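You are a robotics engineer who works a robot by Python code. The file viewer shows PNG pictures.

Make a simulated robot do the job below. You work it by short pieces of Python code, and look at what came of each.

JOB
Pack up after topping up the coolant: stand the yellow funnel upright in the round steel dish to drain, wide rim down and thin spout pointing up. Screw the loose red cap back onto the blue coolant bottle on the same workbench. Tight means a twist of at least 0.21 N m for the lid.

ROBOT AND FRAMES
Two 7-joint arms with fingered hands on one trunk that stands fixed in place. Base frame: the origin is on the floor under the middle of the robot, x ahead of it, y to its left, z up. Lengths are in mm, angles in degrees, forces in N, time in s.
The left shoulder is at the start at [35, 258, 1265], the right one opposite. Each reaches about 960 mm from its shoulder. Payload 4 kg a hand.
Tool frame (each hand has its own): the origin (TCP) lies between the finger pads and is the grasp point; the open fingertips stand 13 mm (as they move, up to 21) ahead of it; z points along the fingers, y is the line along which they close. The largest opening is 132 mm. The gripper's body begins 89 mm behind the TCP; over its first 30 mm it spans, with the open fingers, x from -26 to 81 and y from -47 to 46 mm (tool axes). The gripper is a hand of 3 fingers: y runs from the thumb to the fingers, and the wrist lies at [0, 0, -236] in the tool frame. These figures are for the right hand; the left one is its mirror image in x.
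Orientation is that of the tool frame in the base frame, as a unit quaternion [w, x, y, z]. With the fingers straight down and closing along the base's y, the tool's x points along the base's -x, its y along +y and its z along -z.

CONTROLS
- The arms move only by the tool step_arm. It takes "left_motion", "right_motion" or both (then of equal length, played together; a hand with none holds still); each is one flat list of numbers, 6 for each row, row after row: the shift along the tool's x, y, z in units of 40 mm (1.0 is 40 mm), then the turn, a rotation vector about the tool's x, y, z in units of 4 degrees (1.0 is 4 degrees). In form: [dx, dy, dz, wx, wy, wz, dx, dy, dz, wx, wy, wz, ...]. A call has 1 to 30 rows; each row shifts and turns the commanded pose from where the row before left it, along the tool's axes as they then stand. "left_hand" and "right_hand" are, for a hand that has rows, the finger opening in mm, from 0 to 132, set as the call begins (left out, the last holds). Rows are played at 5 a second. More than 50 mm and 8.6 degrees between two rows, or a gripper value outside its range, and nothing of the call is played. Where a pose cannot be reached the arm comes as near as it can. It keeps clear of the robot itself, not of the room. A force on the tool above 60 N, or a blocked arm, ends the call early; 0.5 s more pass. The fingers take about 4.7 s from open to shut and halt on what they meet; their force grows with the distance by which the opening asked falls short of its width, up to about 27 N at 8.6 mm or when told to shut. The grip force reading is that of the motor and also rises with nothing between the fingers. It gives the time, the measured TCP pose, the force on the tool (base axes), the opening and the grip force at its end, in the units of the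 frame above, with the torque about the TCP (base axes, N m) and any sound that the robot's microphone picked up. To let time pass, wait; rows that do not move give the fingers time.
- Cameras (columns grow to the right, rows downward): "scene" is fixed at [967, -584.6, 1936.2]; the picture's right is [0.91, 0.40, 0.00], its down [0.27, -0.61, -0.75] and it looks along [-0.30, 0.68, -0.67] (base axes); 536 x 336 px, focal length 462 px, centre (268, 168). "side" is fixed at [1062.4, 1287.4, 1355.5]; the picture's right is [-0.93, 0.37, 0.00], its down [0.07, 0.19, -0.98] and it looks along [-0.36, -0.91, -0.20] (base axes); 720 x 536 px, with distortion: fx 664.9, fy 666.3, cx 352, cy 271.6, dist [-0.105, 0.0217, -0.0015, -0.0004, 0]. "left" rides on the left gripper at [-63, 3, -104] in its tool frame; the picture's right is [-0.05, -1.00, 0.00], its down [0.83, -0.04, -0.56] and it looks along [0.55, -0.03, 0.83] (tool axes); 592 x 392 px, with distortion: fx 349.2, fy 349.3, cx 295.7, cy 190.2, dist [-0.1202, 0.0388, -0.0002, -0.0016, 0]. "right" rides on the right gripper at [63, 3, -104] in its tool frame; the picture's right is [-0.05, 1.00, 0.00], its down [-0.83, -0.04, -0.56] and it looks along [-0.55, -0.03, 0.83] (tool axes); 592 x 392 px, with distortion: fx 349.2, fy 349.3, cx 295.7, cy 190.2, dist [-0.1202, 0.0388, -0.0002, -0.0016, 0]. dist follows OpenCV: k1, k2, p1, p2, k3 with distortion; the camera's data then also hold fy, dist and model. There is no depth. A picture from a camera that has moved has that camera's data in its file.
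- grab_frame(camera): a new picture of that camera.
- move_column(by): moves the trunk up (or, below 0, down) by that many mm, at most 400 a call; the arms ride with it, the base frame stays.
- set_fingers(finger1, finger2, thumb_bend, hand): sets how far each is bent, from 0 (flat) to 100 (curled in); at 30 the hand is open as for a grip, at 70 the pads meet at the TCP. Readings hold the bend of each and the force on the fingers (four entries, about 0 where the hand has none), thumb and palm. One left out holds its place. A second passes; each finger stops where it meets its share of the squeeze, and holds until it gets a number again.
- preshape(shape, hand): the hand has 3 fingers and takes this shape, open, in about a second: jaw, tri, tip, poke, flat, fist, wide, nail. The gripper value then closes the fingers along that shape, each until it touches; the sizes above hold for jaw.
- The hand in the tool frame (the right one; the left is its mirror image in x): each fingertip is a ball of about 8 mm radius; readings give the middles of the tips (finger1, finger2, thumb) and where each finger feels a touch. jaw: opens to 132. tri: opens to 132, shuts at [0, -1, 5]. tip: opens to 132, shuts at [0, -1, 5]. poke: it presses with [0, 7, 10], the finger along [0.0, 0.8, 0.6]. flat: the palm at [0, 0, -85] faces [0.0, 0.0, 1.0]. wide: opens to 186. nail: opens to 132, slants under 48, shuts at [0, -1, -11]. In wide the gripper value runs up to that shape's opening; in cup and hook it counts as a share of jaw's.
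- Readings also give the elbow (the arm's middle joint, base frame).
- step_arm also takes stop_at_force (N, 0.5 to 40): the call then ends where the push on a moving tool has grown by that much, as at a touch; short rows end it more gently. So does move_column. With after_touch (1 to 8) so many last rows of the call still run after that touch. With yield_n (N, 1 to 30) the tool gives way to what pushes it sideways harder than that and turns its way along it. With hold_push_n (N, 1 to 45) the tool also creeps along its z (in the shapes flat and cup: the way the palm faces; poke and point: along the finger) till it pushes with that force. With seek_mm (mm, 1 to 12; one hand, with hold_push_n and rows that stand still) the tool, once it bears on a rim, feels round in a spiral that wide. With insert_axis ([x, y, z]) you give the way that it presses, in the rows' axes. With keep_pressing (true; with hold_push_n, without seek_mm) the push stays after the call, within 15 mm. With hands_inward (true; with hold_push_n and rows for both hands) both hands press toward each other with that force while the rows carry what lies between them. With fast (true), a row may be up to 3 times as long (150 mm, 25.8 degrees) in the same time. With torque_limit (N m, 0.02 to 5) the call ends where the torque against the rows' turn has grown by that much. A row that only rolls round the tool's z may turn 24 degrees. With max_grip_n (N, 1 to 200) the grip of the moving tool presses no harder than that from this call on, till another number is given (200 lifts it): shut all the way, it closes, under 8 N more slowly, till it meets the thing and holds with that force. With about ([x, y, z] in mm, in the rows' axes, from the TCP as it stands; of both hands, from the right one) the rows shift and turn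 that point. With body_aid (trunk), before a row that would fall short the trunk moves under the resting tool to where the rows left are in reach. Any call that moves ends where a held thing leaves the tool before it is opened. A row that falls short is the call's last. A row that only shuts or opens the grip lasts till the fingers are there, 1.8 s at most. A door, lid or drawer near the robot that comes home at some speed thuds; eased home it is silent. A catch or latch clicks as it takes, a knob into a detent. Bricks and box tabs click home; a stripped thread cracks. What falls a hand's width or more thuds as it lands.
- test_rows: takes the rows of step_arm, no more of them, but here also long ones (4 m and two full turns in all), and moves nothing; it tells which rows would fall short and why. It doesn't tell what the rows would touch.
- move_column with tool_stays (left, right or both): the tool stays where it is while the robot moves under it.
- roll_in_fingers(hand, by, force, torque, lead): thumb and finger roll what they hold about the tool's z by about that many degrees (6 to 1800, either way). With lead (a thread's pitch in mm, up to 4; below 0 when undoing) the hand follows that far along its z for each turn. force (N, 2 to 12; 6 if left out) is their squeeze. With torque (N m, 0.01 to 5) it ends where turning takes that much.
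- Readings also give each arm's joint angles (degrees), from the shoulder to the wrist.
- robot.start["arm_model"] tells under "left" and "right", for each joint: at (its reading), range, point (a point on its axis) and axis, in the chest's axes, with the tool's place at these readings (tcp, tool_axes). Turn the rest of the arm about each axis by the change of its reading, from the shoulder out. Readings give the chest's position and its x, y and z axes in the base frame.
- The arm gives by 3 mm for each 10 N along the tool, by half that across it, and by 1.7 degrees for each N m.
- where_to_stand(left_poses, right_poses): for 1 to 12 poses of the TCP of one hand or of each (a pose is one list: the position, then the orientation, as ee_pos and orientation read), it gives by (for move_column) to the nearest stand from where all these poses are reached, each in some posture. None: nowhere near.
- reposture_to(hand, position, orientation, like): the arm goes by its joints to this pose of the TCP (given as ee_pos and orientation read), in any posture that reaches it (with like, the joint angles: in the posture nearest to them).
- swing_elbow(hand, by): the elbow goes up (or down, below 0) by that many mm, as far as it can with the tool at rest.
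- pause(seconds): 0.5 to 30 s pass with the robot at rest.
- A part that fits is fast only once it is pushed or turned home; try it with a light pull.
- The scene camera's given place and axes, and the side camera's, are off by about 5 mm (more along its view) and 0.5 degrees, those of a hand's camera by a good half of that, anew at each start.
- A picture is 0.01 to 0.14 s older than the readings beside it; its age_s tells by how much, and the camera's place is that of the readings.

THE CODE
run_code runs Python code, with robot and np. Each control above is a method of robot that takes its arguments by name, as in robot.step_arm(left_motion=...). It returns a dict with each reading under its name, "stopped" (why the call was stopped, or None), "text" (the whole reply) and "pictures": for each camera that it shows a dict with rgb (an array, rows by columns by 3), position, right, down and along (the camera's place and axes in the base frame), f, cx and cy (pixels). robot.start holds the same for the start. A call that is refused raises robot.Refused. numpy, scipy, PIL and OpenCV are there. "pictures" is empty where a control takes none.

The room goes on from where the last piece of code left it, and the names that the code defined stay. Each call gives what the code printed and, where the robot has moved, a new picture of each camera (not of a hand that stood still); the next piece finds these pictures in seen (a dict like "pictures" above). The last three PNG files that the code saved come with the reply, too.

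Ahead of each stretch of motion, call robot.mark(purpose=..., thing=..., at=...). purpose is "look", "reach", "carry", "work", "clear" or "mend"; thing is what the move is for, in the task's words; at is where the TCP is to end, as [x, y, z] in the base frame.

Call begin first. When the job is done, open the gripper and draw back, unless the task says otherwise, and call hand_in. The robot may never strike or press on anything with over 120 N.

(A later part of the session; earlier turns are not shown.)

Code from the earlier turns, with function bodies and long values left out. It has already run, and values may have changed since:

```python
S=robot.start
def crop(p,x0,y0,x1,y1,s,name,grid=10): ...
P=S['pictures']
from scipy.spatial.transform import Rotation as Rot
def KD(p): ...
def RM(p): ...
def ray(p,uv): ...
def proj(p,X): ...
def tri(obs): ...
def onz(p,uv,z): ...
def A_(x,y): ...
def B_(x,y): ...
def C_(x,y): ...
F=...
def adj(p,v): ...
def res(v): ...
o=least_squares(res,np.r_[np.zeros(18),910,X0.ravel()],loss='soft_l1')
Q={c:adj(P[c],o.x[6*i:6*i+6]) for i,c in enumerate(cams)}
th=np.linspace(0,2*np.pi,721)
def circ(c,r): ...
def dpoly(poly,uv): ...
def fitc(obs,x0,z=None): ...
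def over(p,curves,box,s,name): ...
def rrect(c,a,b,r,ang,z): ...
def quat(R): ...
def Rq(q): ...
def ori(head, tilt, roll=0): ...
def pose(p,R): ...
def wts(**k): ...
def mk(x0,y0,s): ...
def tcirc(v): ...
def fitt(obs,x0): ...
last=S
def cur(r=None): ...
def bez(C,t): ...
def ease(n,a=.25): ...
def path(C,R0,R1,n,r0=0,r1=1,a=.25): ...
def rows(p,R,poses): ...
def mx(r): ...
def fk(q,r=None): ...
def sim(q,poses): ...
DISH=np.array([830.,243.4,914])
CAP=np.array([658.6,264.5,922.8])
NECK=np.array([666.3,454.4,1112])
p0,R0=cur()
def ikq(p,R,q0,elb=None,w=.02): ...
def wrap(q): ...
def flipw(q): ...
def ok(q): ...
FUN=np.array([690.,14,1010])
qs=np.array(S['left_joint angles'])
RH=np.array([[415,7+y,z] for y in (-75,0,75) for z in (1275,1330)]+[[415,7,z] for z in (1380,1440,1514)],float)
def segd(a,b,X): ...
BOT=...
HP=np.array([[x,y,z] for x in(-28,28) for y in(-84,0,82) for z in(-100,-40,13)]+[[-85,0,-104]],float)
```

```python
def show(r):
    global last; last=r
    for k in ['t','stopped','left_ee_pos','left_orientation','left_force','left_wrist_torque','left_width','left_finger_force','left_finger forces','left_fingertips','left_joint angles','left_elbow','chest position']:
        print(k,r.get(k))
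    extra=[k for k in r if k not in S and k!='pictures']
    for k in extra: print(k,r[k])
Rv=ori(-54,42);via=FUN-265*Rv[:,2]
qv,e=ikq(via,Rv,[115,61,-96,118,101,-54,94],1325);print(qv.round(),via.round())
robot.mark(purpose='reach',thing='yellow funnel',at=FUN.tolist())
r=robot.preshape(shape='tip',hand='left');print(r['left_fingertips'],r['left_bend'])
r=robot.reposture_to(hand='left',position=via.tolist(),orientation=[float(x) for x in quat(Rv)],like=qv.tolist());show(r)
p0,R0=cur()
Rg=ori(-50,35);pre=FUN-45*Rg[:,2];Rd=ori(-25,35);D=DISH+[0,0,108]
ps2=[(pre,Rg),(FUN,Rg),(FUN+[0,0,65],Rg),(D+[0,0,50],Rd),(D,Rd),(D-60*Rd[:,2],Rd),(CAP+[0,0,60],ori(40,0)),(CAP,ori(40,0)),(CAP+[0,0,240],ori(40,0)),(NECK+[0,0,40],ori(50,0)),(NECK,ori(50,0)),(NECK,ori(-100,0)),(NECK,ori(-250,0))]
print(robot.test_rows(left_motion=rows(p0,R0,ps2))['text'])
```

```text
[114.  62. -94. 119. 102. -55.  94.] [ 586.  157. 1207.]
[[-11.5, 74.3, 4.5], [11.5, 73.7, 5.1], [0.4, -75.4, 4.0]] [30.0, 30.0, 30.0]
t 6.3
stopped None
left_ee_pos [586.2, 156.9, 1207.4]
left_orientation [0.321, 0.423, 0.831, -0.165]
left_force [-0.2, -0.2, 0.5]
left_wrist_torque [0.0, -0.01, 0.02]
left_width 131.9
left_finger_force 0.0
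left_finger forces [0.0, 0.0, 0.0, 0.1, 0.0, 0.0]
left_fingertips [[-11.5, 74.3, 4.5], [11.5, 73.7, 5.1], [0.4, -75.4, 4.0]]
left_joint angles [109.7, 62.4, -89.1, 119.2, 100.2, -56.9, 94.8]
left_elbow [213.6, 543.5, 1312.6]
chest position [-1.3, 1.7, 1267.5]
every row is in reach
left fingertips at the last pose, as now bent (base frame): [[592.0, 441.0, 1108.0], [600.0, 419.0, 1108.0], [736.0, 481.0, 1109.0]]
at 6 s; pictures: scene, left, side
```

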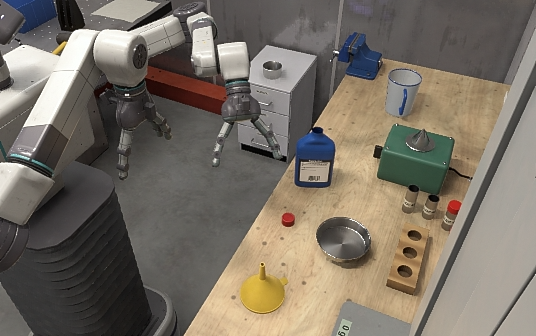

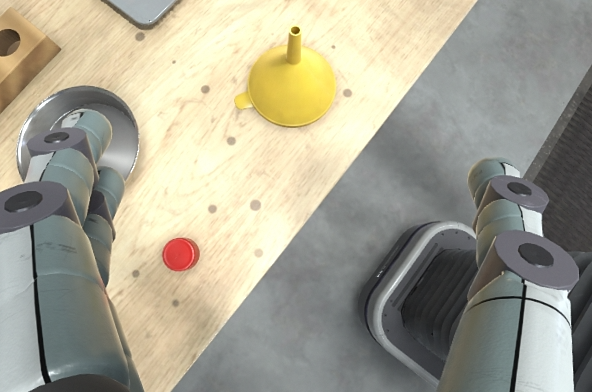

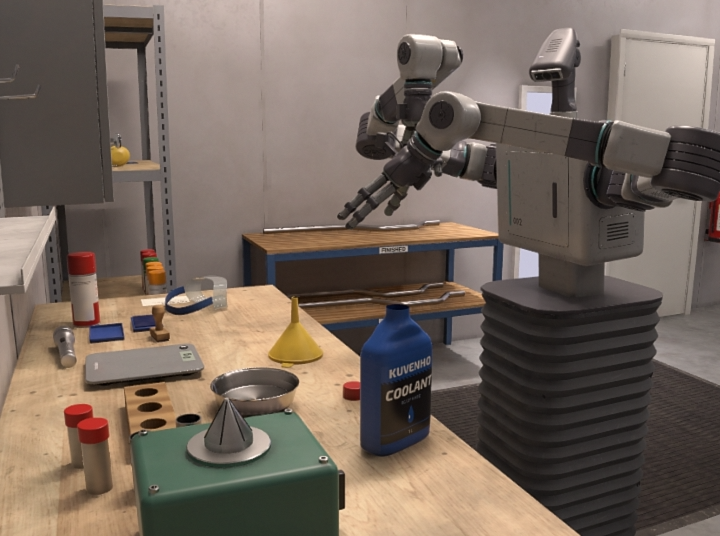

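```python
L1=seen['left'];V1=dict(seen);r1=last
FUN=np.array([690.,14,1003])
for t in [68,75,82]:
  for h,hd in [(-45,-15),(-50,-22),(-55,-28)]:
    Rg=ori(h,t);pre=FUN-45*Rg[:,2];Rd=ori(hd,t);D=DISH+[0,0,101]
    ps2=[(pre,Rg),(FUN,Rg),(FUN+[0,0,65],Rg),(D+[0,0,50],Rd),(D,Rd),(D-60*Rd[:,2],Rd),(CAP+[0,0,60],ori(40,0)),(CAP,ori(40,0)),(CAP+[0,0,240],ori(40,0)),(NECK+[0,0,40],ori(50,0)),(NECK,ori(50,0)),(NECK,ori(-100,0)),(NECK,ori(-250,0))]
    print(t,h,hd,robot.test_rows(left_motion=rows(p0,R0,ps2))['text'].split('\n')[0])
KN={k:tri([(Q[c],uv) for c,uv in ob.items()])[0] for k,ob in F.items()}
cv=[circ(KN[k],5) for k in KN if k[0]=='k']+[circ(KN['spout'],5.8),circ(CAP,18.5),circ([690,14,904.8],56.8),circ([830.2,242.8,942.1],74.4),circ([829.6,243.5,914.3],62.7)]
over(L1,cv,(0,10,370,290),4,'a.png')
crop(L1,190,15,370,155,7,'b.png');crop(L1,145,180,285,285,9,'c.png')
```

```text
68 -45 -15 every row is in reach
68 -50 -22 every row is in reach
68 -55 -28 every row is in reach
75 -45 -15 every row is in reach
75 -50 -22 every row is in reach
75 -55 -28 every row is in reach
82 -45 -15 every row is in reach
82 -50 -22 every row is in reach
82 -55 -28 every row is in reach
at 6 s; pictures: scene, side, a.png, b.png, c.png
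```

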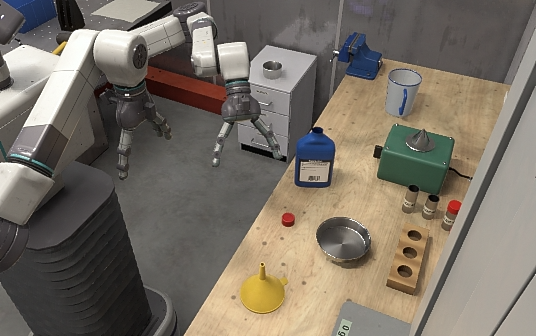

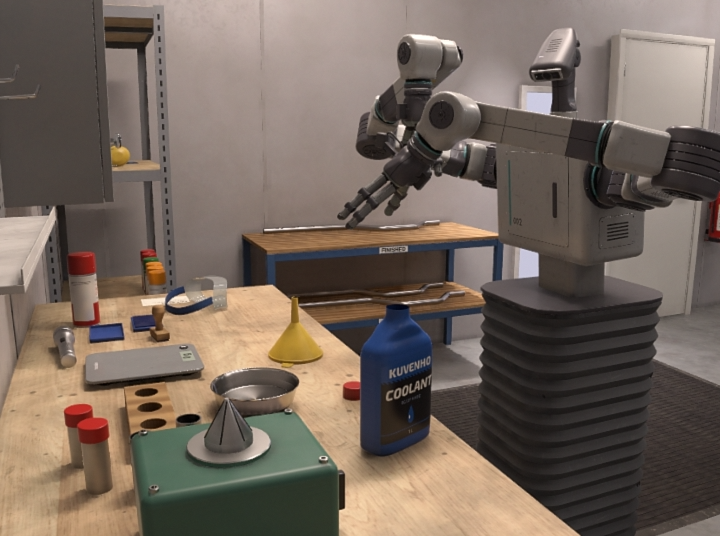

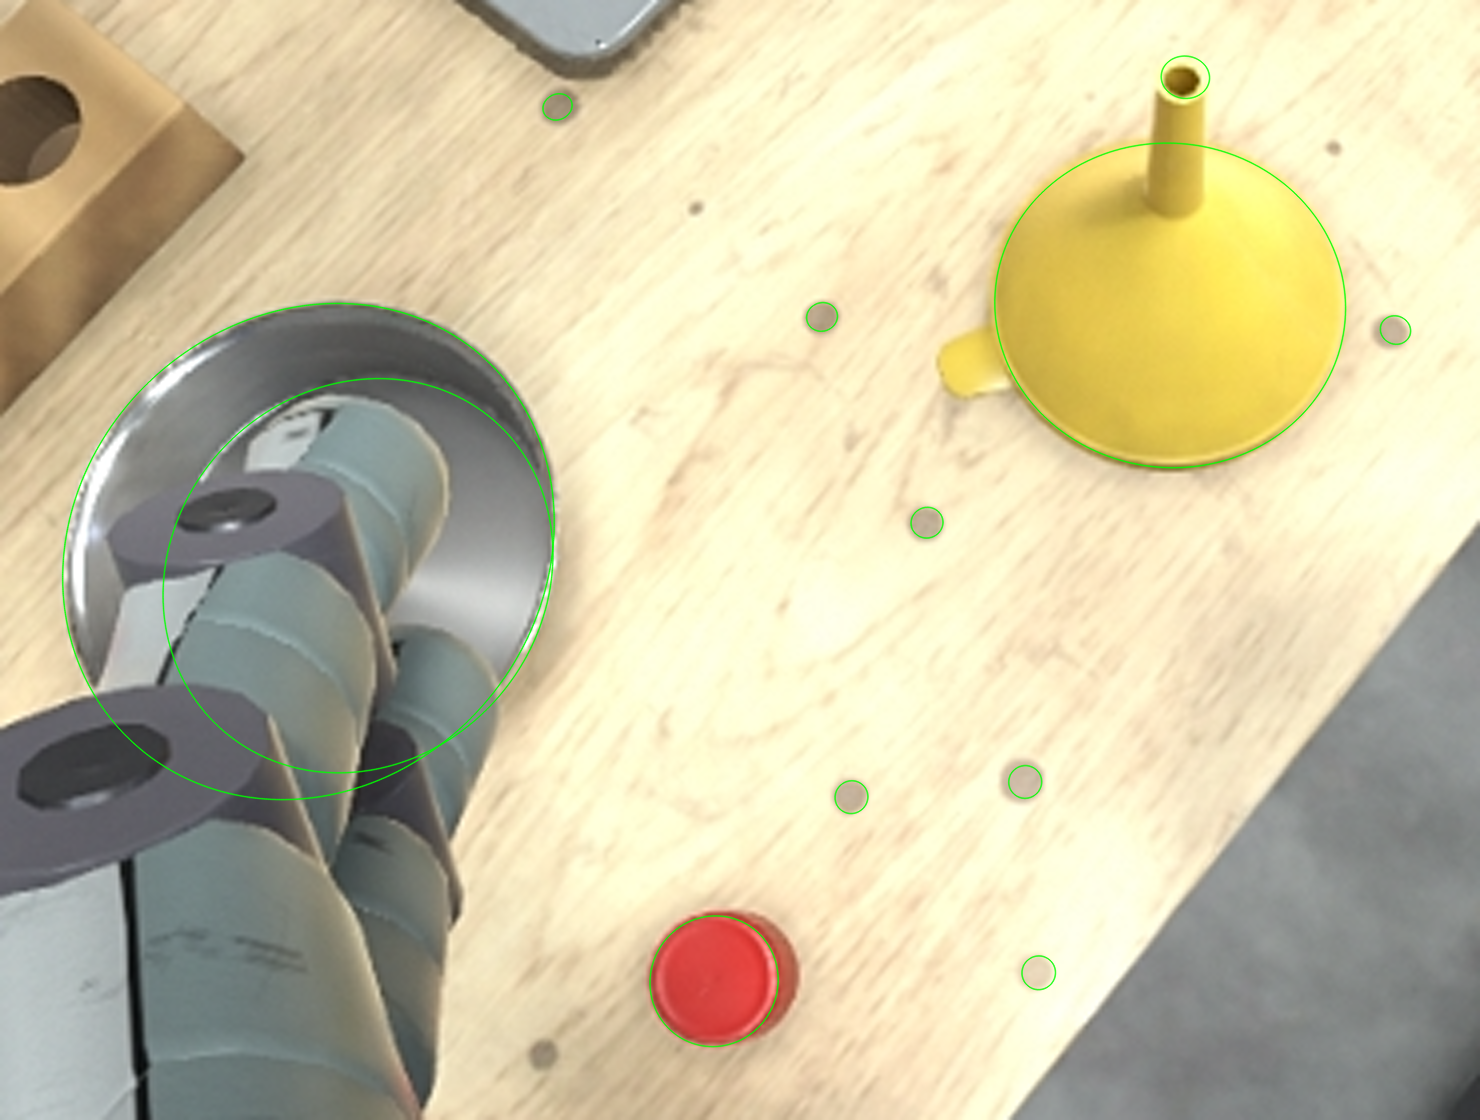

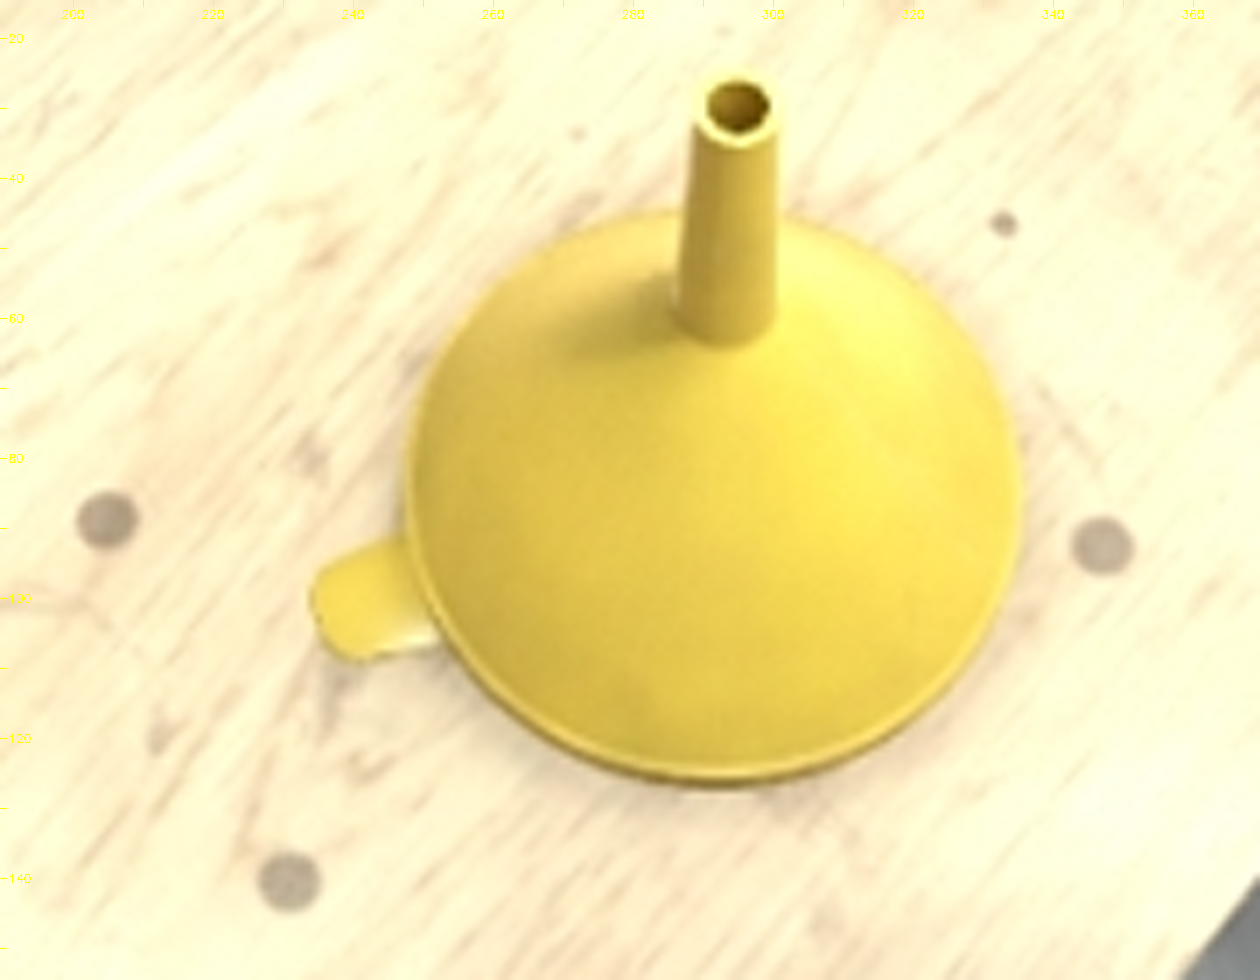

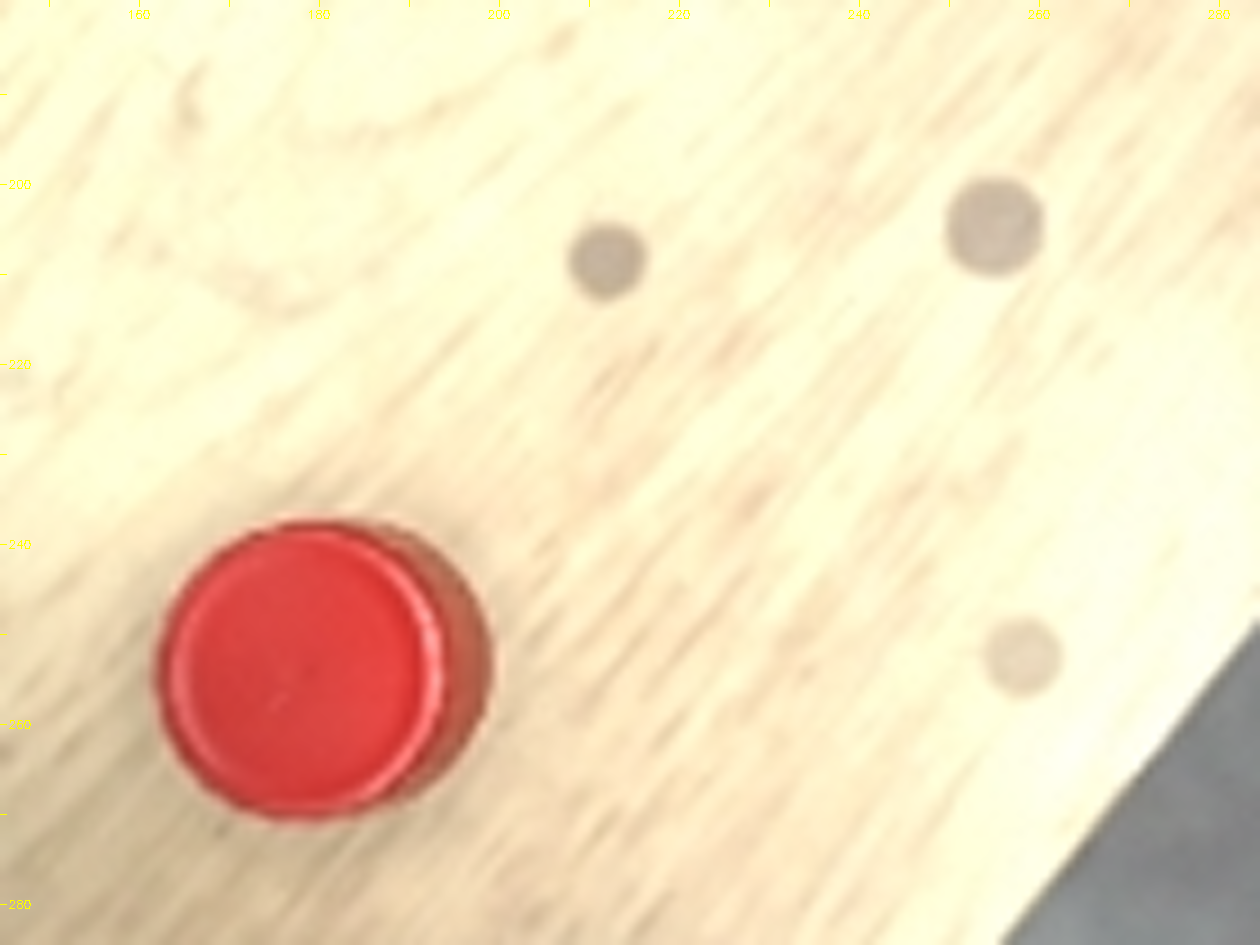

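```python
t=77;Rg=ori(-48,t);pre=FUN-48*Rg[:,2];Rd=ori(-11,t);D=DISH+[0,0,101]
ps=path([p0,p0+[12,-20,-60],pre-55*Rg[:,2]+[0,0,15],pre],R0,Rg,14,0,.92)
ps2=ps+[(FUN,Rg),(FUN+[0,0,65],Rg),(D+[0,0,50],Rd),(D,Rd),(D-60*Rd[:,2],Rd),(CAP+[0,0,60],ori(40,0)),(CAP,ori(40,0)),(CAP+[0,0,240],ori(40,0)),(NECK+[0,0,40],ori(50,0)),(NECK,ori(50,0)),(NECK,ori(-100,0)),(NECK,ori(-250,0))]
tx=robot.test_rows(left_motion=rows(p0,R0,ps2))['text'];print(tx)
if tx.startswith('every'):
    m=rows(p0,R0,ps);print(mx(m))
    r=robot.step_arm(left_motion=m,left_hand=36);show(r)
    L2=r['pictures']['left']
    over(L2,[circ(KN['spout'],5.8),circ([690,14,904.8],56.8),circ([690,14,975],7.5),circ([690,14,1003],6.6)],(0,0,592,392),2,'a.png')
```

```text
every row is in reach
left fingertips at the last pose, as now bent (base frame): [[592.0, 441.0, 1108.0], [600.0, 419.0, 1108.0], [736.0, 481.0, 1110.0]]
(14, np.float64(22.4), np.float64(3.6))
t 9.5
stopped None
left_ee_pos [657.2, 51.1, 1012.1]
left_orientation [0.567, 0.32, 0.716, -0.252]
left_force [-0.1, 0.3, 0.5]
left_wrist_torque [0.03, 0.0, -0.02]
left_width 37.4
left_finger_force 0.0
left_finger forces [0.0, 0.0, 0.0, 0.1, 0.0, 0.0]
left_fingertips [[-12.5, 25.6, 5.5], [11.4, 25.7, 5.5], [-0.5, -26.9, 4.6]]
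left_joint angles [48.0, 45.5, -69.2, 103.9, 14.6, -9.2, 132.5]
left_elbow [220.5, 478.9, 1084.5]
chest position [-0.7, 1.4, 1265.2]
left joints allow a turn about the tool's z of [360.0, -120.0]
Traceback (most recent call last):
  File "code15", line 9, in <module>
    L2=r['pictures']['left']
       ~~~~~~~~~~~~~^^^^^^^^
KeyError: 'left'
at 10 s; pictures: scene, left, side
```

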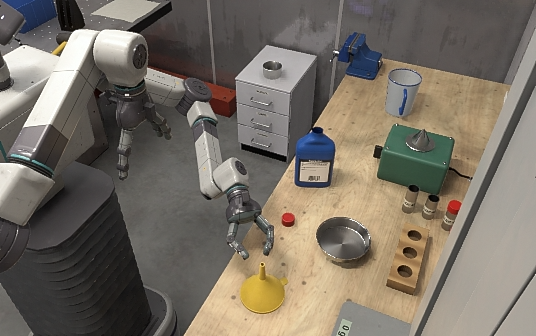

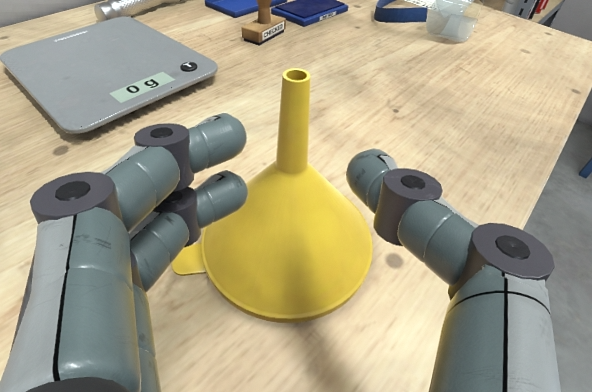

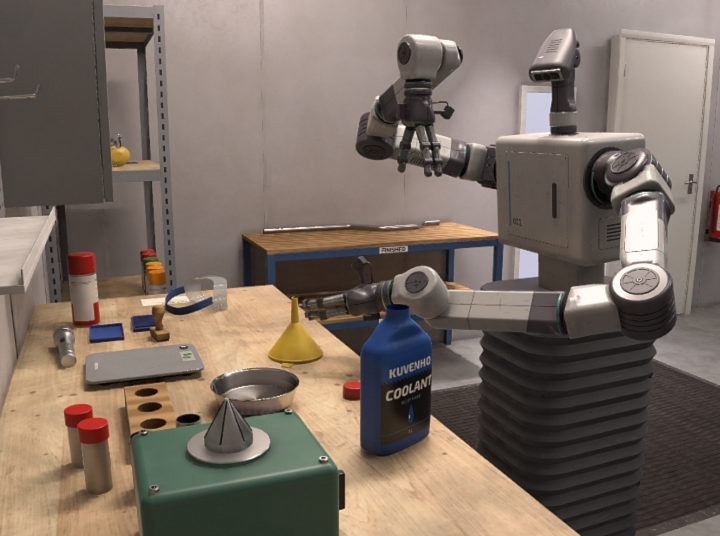

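```python
L2=seen['left'];V2=dict(seen);r2=last
print(last['text'])
p0,R0=cur();print(p0-pre,np.degrees(Rot.from_matrix(Rg.T@R0).as_rotvec()))
def ball(p,c,r):
    d=c-p['position'];d/=np.linalg.norm(d);u=np.cross(d,[0,0,1.]);u/=np.linalg.norm(u);v=np.cross(d,u)
    return c+r*(np.outer(np.cos(th),u)+np.outer(np.sin(th),v))
tips=np.array(last['left_fingertips'])@R0.T+p0
cv=[circ(KN['spout'],5.8),circ([690,14,904.8],56.8),circ([690,14,975],7.5),circ([690,14,1003],6.6)]
over(L2,cv+[ball(L2,t_,8) for t_ in tips],(160,50,420,330),4,'a.png')
sd=adj(seen['side'],o.x[6:12]);sc=adj(seen['scene'],o.x[0:6])
over(sd,cv+[ball(sd,t_,8) for t_ in tips],(260,270,380,370),9,'b.png')
over(sc,cv+[ball(sc,t_,8) for t_ in tips],(210,210,310,320),9,'c.png')
```

```text
t: 9.5
left_ee_pos: [657.2, 51.1, 1012.1]
left_orientation: [0.567, 0.32, 0.716, -0.252]
left_force: [-0.1, 0.3, 0.5]
left_wrist_torque: [0.03, 0.0, -0.02]
left_width: 37.4
left_finger_force: 0.0
left_shape: tip
left_bend: [59.0, 59.0, 58.0]
left_finger forces: [0.0, 0.0, 0.0, 0.1, 0.0, 0.0]
left_fingertips: [[-12.5, 25.6, 5.5], [11.4, 25.7, 5.5], [-0.5, -26.9, 4.6]]
left_joint angles: [48.0, 45.5, -69.2, 103.9, 14.6, -9.2, 132.5]
left_elbow: [220.5, 478.9, 1084.5]
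right_ee_pos: [414.9, 6.8, 1278.5]
right_orientation: [-0.001, 0.0, 1.0, 0.0]
right_force: [0.0, 0.0, 0.8]
right_wrist_torque: [-0.02, 0.0, 0.06]
right_width: 131.8
right_finger_force: 0.0
right_shape: jaw
right_bend: [30.0, 30.0, 30.0]
right_finger forces: [0.1, 0.0, 0.0, 0.1, 0.1, 0.0]
right_fingertips: [[11.8, 73.9, 4.2], [-12.5, 74.3, 4.9], [0.7, -75.5, 4.7]]
right_joint angles: [106.6, 17.8, -62.6, 106.9, 112.1, -115.3, 6.9]
right_elbow: [353.5, -334.8, 1351.0]
left joints allow a turn about the tool's z of: [360.0, -120.0]
trunk travel left (down, up): [-294.0, 168.0]
chest position: [-0.7, 1.4, 1265.2]
chest axes: [[0.9969, 0.0, -0.0782], [-0.0001, 1.0, -0.0009], [0.0782, 0.0009, 0.9969]]
[-1.50492005  2.34329256 -1.69765061] [0.04282991 0.30007303 0.12861946]
at 10 s; pictures: a.png, b.png, c.png
```

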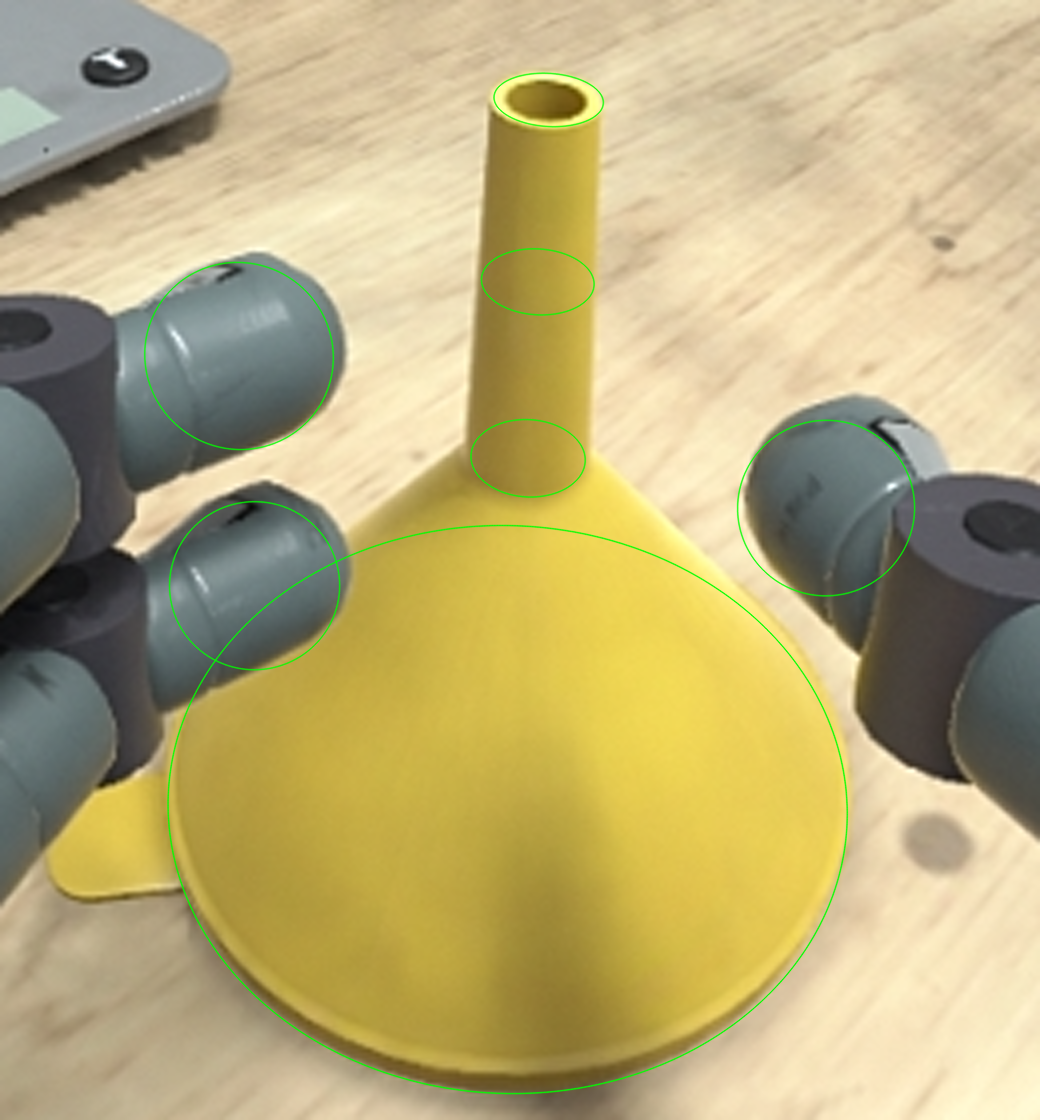

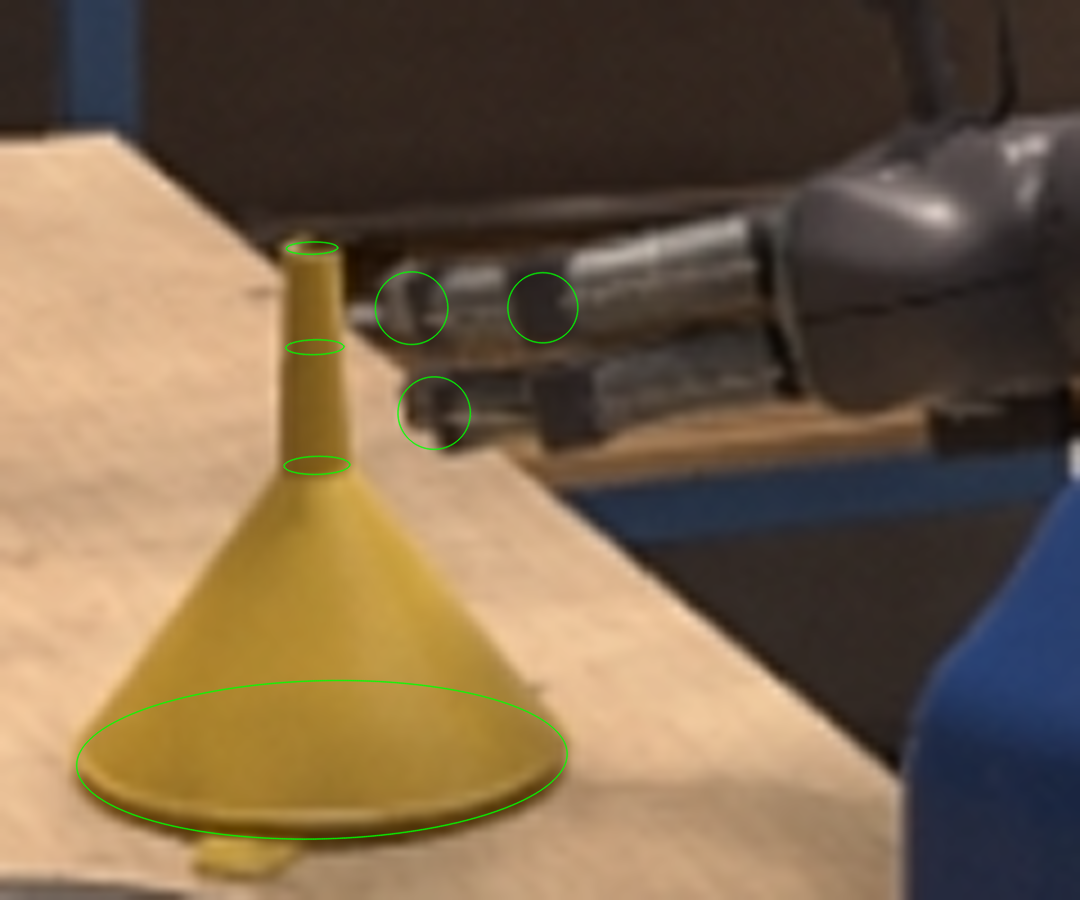

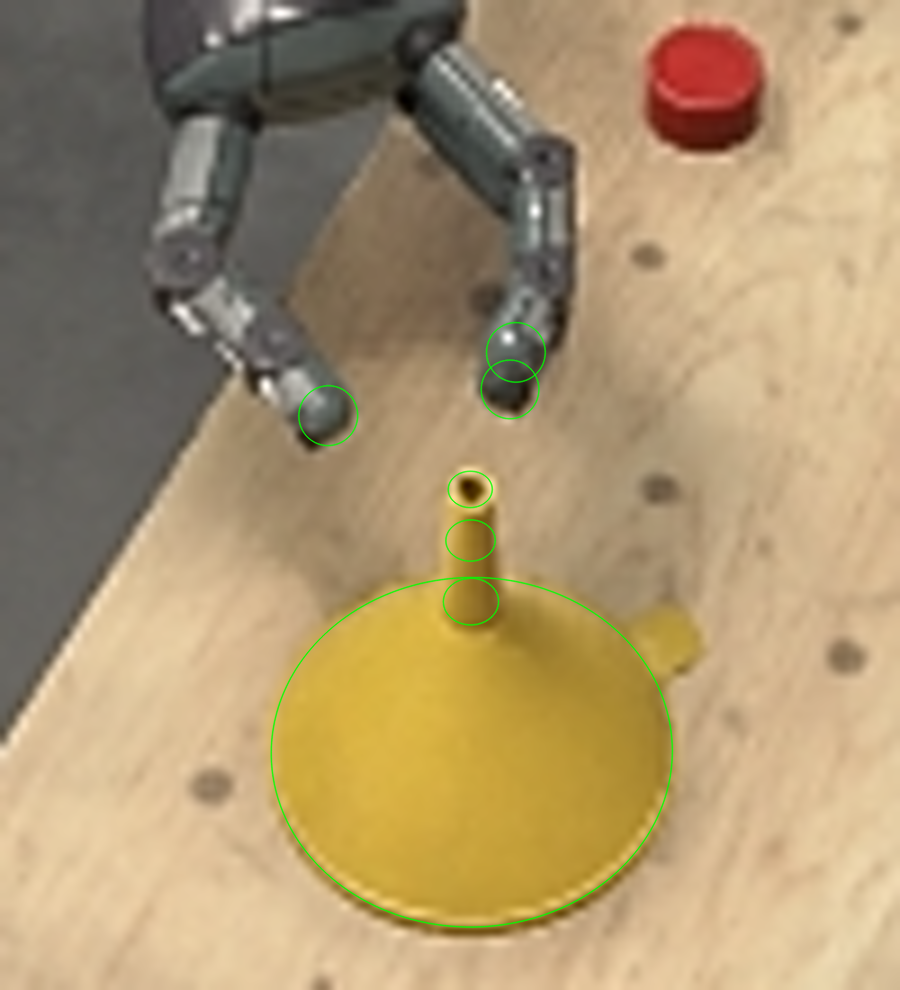

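```python
ps_,Rs_=cur(S);pc=P['left'];CAMp=Rs_.T@(pc['position']-ps_);CAMR=RM(pc)@Rs_
def tcp_from(p):
    R=RM(p).T@CAMR;return p['position']-R@CAMp,R
print(tcp_from(L1)[0],tcp_from(L2)[0],p0,pre)
p0,R0=tcp_from(L2)
SP=np.array([690.2,14,1002]);Rg=ori(-48,80);G=SP-Rg@np.array([-.5,-.6,5.2])
m=rows(p0,R0,path([p0,G],R0,Rg,5,a=.4))+[0.]*6;print(mx(m),G)
r=robot.step_arm(left_motion=m,left_hand=24);show(r)
p0,R0=cur();print('spout in tool',R0.T@(SP-p0))
```

```text
[ 585.59109666  156.33641708 1205.82886268] [ 657.92471324   47.68664012 1014.12527815] [ 657.2   51.1 1012.1] [ 658.70492005   48.75670744 1013.79765061]
(6, np.float64(14.4), np.float64(1.0)) [ 687.16117219   18.27164612 1002.41056665]
t 11.2
stopped None
left_ee_pos [688.2, 20.7, 1001.5]
left_orientation [0.587, 0.312, 0.7, -0.259]
left_force [-0.7, 0.7, -0.8]
left_wrist_torque [-0.01, -0.05, 0.0]
left_width 23.1
left_finger_force 0.1
left_finger forces [0.0, 0.0, 0.2, 0.1, 0.1, 0.1]
left_fingertips [[-12.2, 20.4, 4.8], [12.0, 19.8, 4.1], [0.1, -21.2, 4.6]]
left_joint angles [46.4, 36.9, -66.6, 94.9, 13.3, -6.1, 129.5]
left_elbow [236.9, 440.0, 1060.0]
chest position [-0.6, 1.2, 1265.2]
left joints allow a turn about the tool's z of [360.0, -120.0]
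spout in tool [-1.61298446 -3.00941627  6.12222956]
at 11 s; pictures: scene, left, side
```

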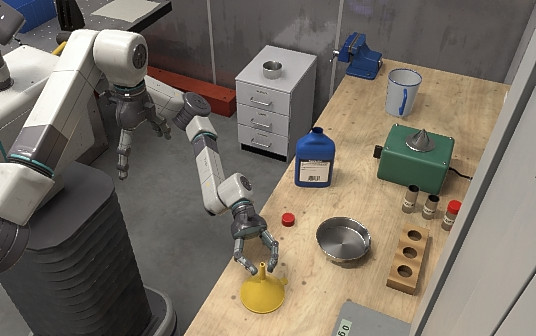

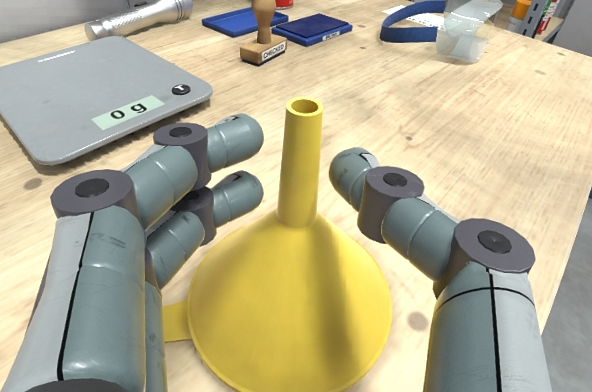

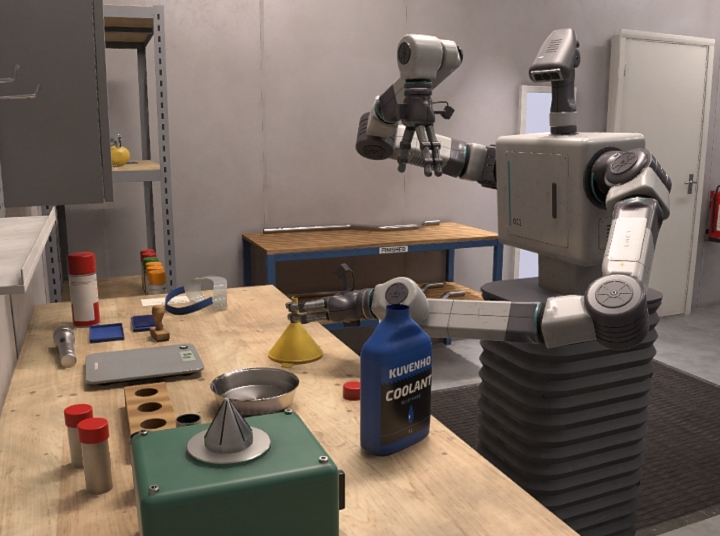

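```python
L3=seen['left'];V3=dict(seen);r3=last
p0,R0=cur();pc_,Rc_=tcp_from(L3);print(p0,pc_,G,np.degrees(Rot.from_matrix(R0.T@Rc_).as_rotvec()))
for rr,LL in [(S,P['left']),(r1,L1),(r2,L2),(r3,L3)]:
    a_,b_=cur(rr);print((b_.T@(LL['position']-a_)).round(1),(RM(LL)@b_).round(4).tolist())
for i in range(3):
    g=robot.grab_frame(camera='left');print(g['pictures']['left']['position'],g.get('left_ee_pos'))
tips=np.array(last['left_fingertips'])@Rc_.T+pc_
cv=[circ(KN['spout'],5.8),circ([690,14,904.8],56.8),circ([690,14,975],7.9),circ([690,14,1003],6.8)]
over(L3,cv+[ball(L3,t_,8) for t_ in tips],(160,80,420,392),3,'a.png')
sd=adj(seen['side'],o.x[6:12]);sc=adj(seen['scene'],o.x[0:6])
over(sd,cv+[ball(sd,t_,8) for t_ in tips],(260,280,350,370),10,'b.png')
over(sc,cv+[ball(sc,t_,8) for t_ in tips],(225,235,300,320),12,'c.png')
```

```text
[ 688.2   20.7 1001.5] [ 686.85835732   19.62069976 1002.45161696] [ 687.16117219   18.27164612 1002.41056665] [ 0.09979289 -0.02254133 -0.04973481]
[ -62.5    3.7 -106. ] [[-0.0512, -0.9987, 0.0007], [0.8308, -0.043, -0.555], [0.5543, -0.0279, 0.8319]]
[ -61.6    3.  -104.7] [[-0.0538, -0.9985, 0.0013], [0.8301, -0.0455, -0.5558], [0.555, -0.0288, 0.8313]]
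[ -64.8    2.2 -103.8] [[-0.0525, -0.9986, -0.0014], [0.8328, -0.043, -0.5518], [0.551, -0.0301, 0.834]]
[ -63.4    2.2 -106.3] [[-0.0521, -0.9986, -0.0011], [0.8309, -0.0428, -0.5547], [0.5539, -0.0298, 0.832]]
[ 626.9   91.3 1082.6] None
[ 626.9   91.3 1082.6] None
[ 626.9   91.3 1082.6] None
at 11 s; pictures: a.png, b.png, c.png
```

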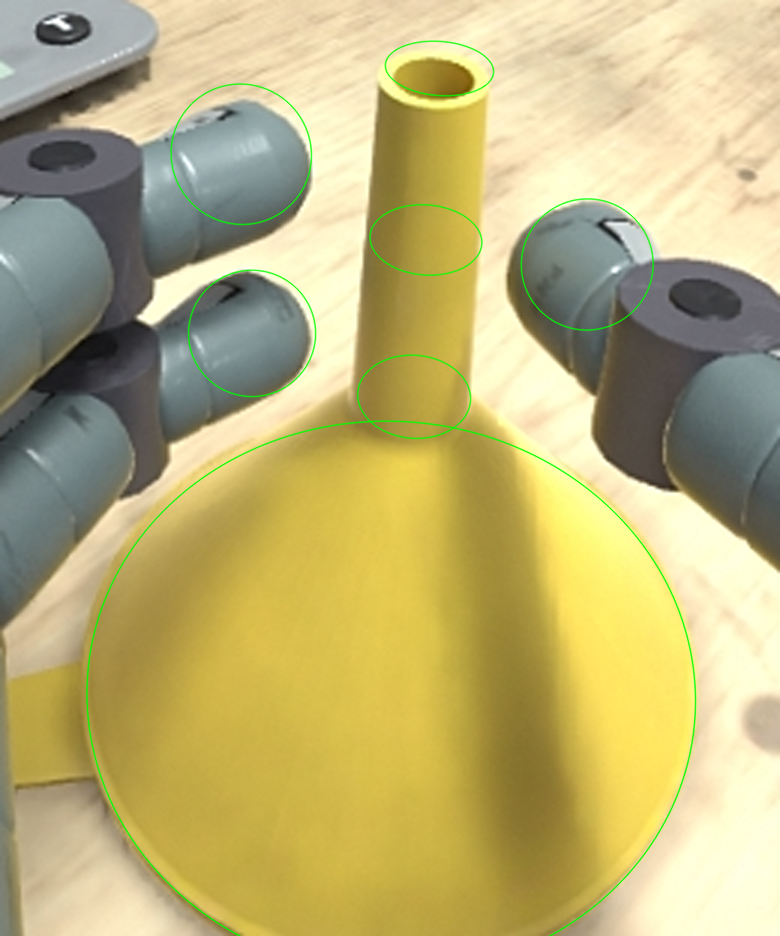

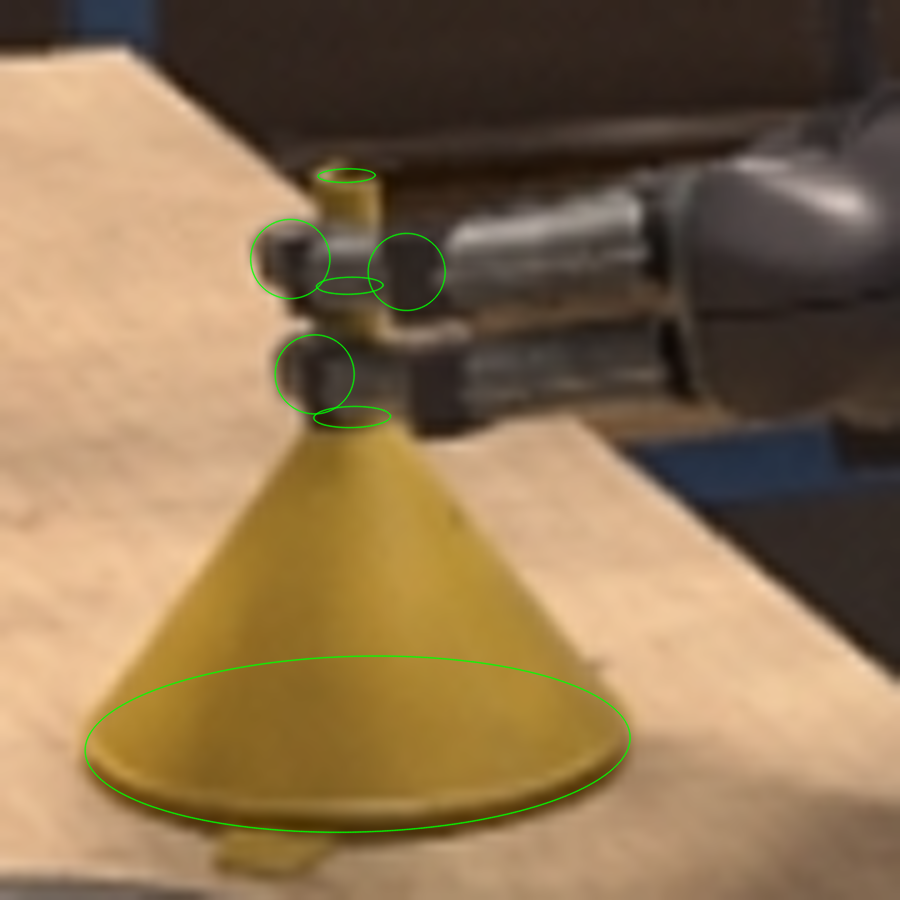

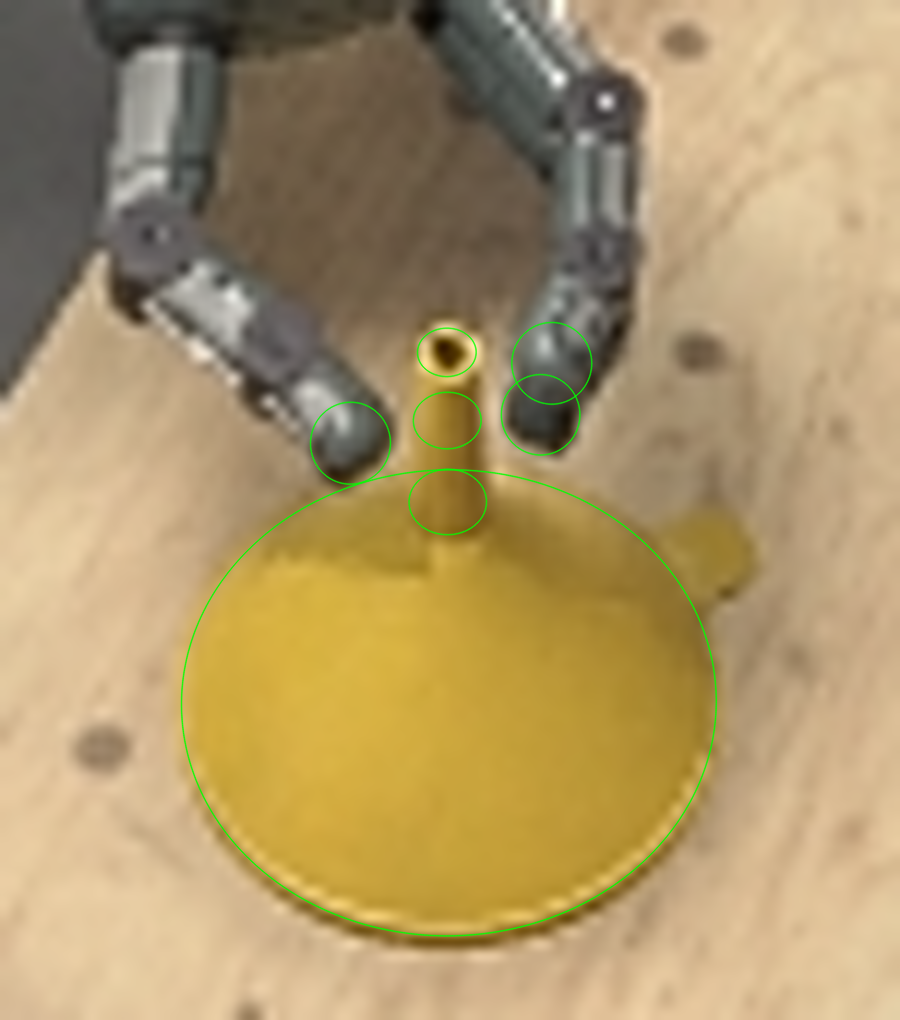

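```python
CAMp=np.array([-63,3,-104.4])
cmd=(G.copy(),Rg.copy());hist=[]
def go(poses,hold=0,**k):
    global cmd
    m=rows(*cmd,poses)+[0.]*6*hold;print(mx(m))
    r=robot.step_arm(left_motion=m,**k);show(r)
    if poses: cmd=poses[-1]
    p,R=cur();print('err',(p-cmd[0]).round(1),np.degrees(Rot.from_matrix(R@cmd[1].T).as_rotvec()).round(2))
    if r['stopped']: cmd=(p,R)
    return r
r=go([],hold=3,left_hand=0,max_grip_n=9)
```

```text
(3, np.float64(0.0), np.float64(0.0))
t 12.5
stopped None
left_ee_pos [688.2, 20.7, 1001.4]
left_orientation [0.587, 0.313, 0.699, -0.261]
left_force [0.7, -0.4, -0.1]
left_wrist_torque [0.04, 0.0, 0.02]
left_width 12.0
left_finger_force 8.9
left_finger forces [3.7, 3.7, 0.0, 0.0, 6.5, 0.0]
left_fingertips [[-11.8, 14.1, 4.4], [12.2, 12.8, 5.1], [-0.6, -13.9, 3.9]]
left_joint angles [46.4, 36.9, -66.6, 94.9, 13.3, -6.1, 129.6]
left_elbow [236.9, 440.0, 1060.0]
chest position [-0.5, 1.2, 1265.2]
left_mean force [0.03, 0.04, -0.16]
left_touch [[-11.0, 6.6, 4.8], [10.8, 7.6, 8.5], [-1.0, -7.8, 7.4]]
right_mean force [-0.07, -0.06, 0.15]
left joints allow a turn about the tool's z of [360.0, -120.0]
err [ 1.   2.4 -1. ] [ 0.11 -0.1  -0.12]
at 13 s; pictures: scene, left, side
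```

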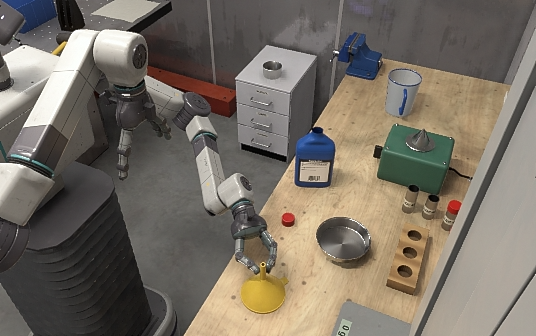

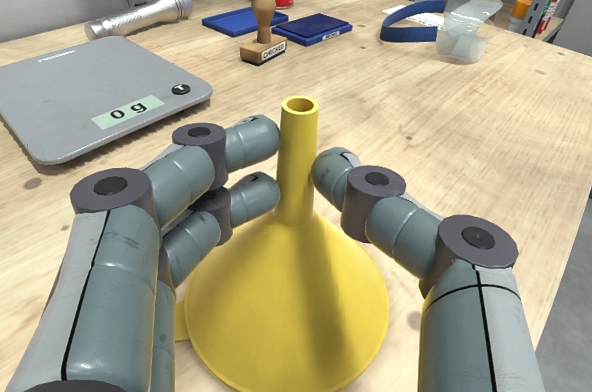

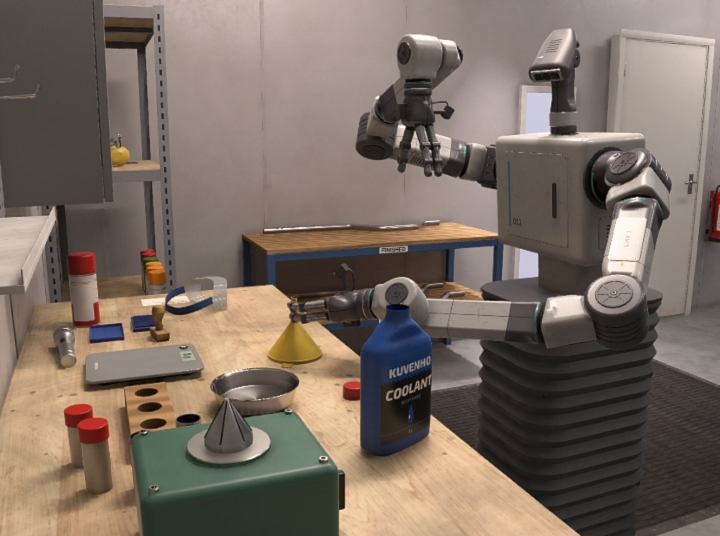

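```python
SPt=np.array([-.5,-.6,6.0])
Rd=ori(-12,80)
TGT=np.array([830.3,239.5,1002+12.])
Dn=TGT-Rd@SPt;Dup=Dn+[0,0,38]
robot.mark(purpose='carry',thing='yellow funnel',at=Dn.tolist())
ps=path([G,G+[0,0,85],(G+Dup)/2+[0,0,55],Dup+[0,0,40],Dup],Rg,Rd,18,.1,.9)
tx=robot.test_rows(left_motion=rows(*cmd,ps+[(Dn,Rd)]))['text'];print(tx)
if tx.startswith('every'): r=go(ps)
```

```text
every row is in reach
left fingertips at the last pose, as now bent (base frame): [[834.0, 257.0, 1025.0], [829.0, 257.0, 1001.0], [825.0, 230.0, 1013.0]]
(18, np.float64(22.8), np.float64(3.3))
t 16.5
stopped None
left_ee_pos [822.7, 245.2, 1050.9]
left_orientation [0.637, 0.08, 0.764, -0.066]
left_force [0.3, 0.1, -0.7]
left_wrist_torque [0.01, 0.04, -0.01]
left_width 11.9
left_finger_force 8.7
left_finger forces [4.0, 3.0, 0.1, 0.0, 6.5, 0.1]
left_fingertips [[-11.9, 12.7, 5.0], [12.2, 12.8, 5.1], [-0.6, -13.9, 3.9]]
left_joint angles [42.6, 31.8, -43.2, 81.1, -5.6, -22.4, 143.1]
left_elbow [238.5, 418.0, 1043.5]
chest position [-1.0, 1.1, 1266.4]
left_touch [[-11.2, 7.6, 5.2], [10.5, 8.4, 7.9], [-0.3, -8.5, 7.1]]
left joints allow a turn about the tool's z of [360.0, -110.0]
err [-1.9  3.9 -1.6] [0.14 0.35 0.1 ]
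at 17 s; pictures: scene, left, side
```

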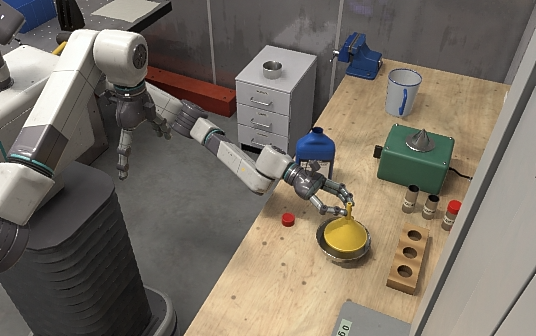

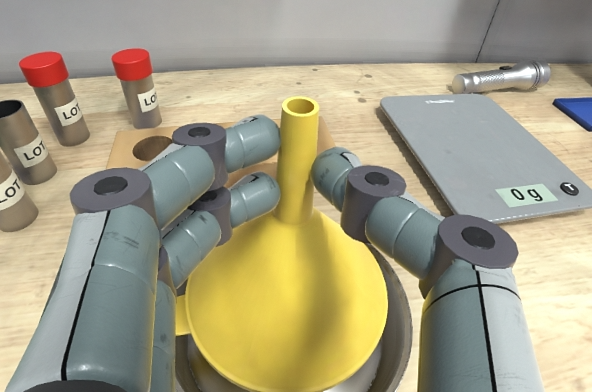

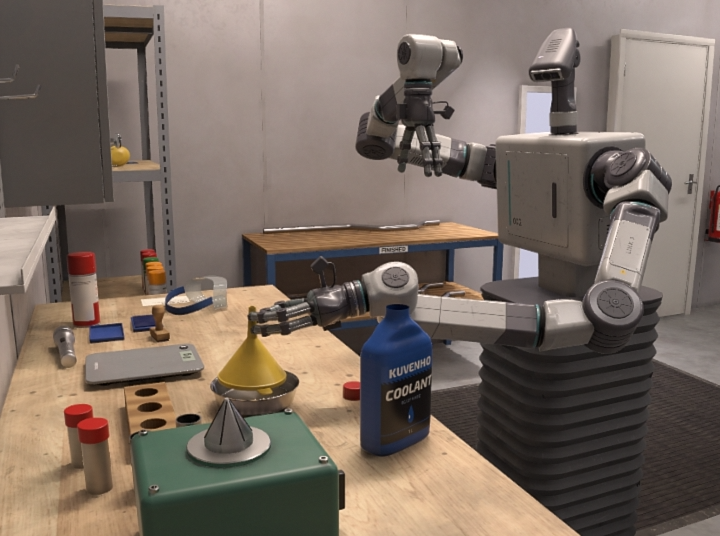

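```python
L4=seen['left'];V4=dict(seen);r4=last
print(tcp_from(L4)[0],cur()[0],cmd[0])
def fixed(): return adj(seen['scene'],o.x[0:6]),adj(seen['side'],o.x[6:12])
sc,sd=fixed()
fc=np.array([829,243.,953])
cv=[circ(fc,56.8),circ(fc+[0,0,121.4],5.8),circ([830.2,242.8,942.1],74.4),circ([829.6,243.5,914.3],62.7)]
over(L4,cv,(160,80,440,392),3,'a.png')
over(sd,cv,(200,295,310,425),8,'b.png')
over(sc,cv,(305,195,385,275),12,'c.png')
```

```text
[ 823.81386658  244.81633448 1052.30550657] [ 822.7  245.2 1050.9] [ 824.5600962   241.33345857 1052.54948519]
at 17 s; pictures: a.png, b.png, c.png
```

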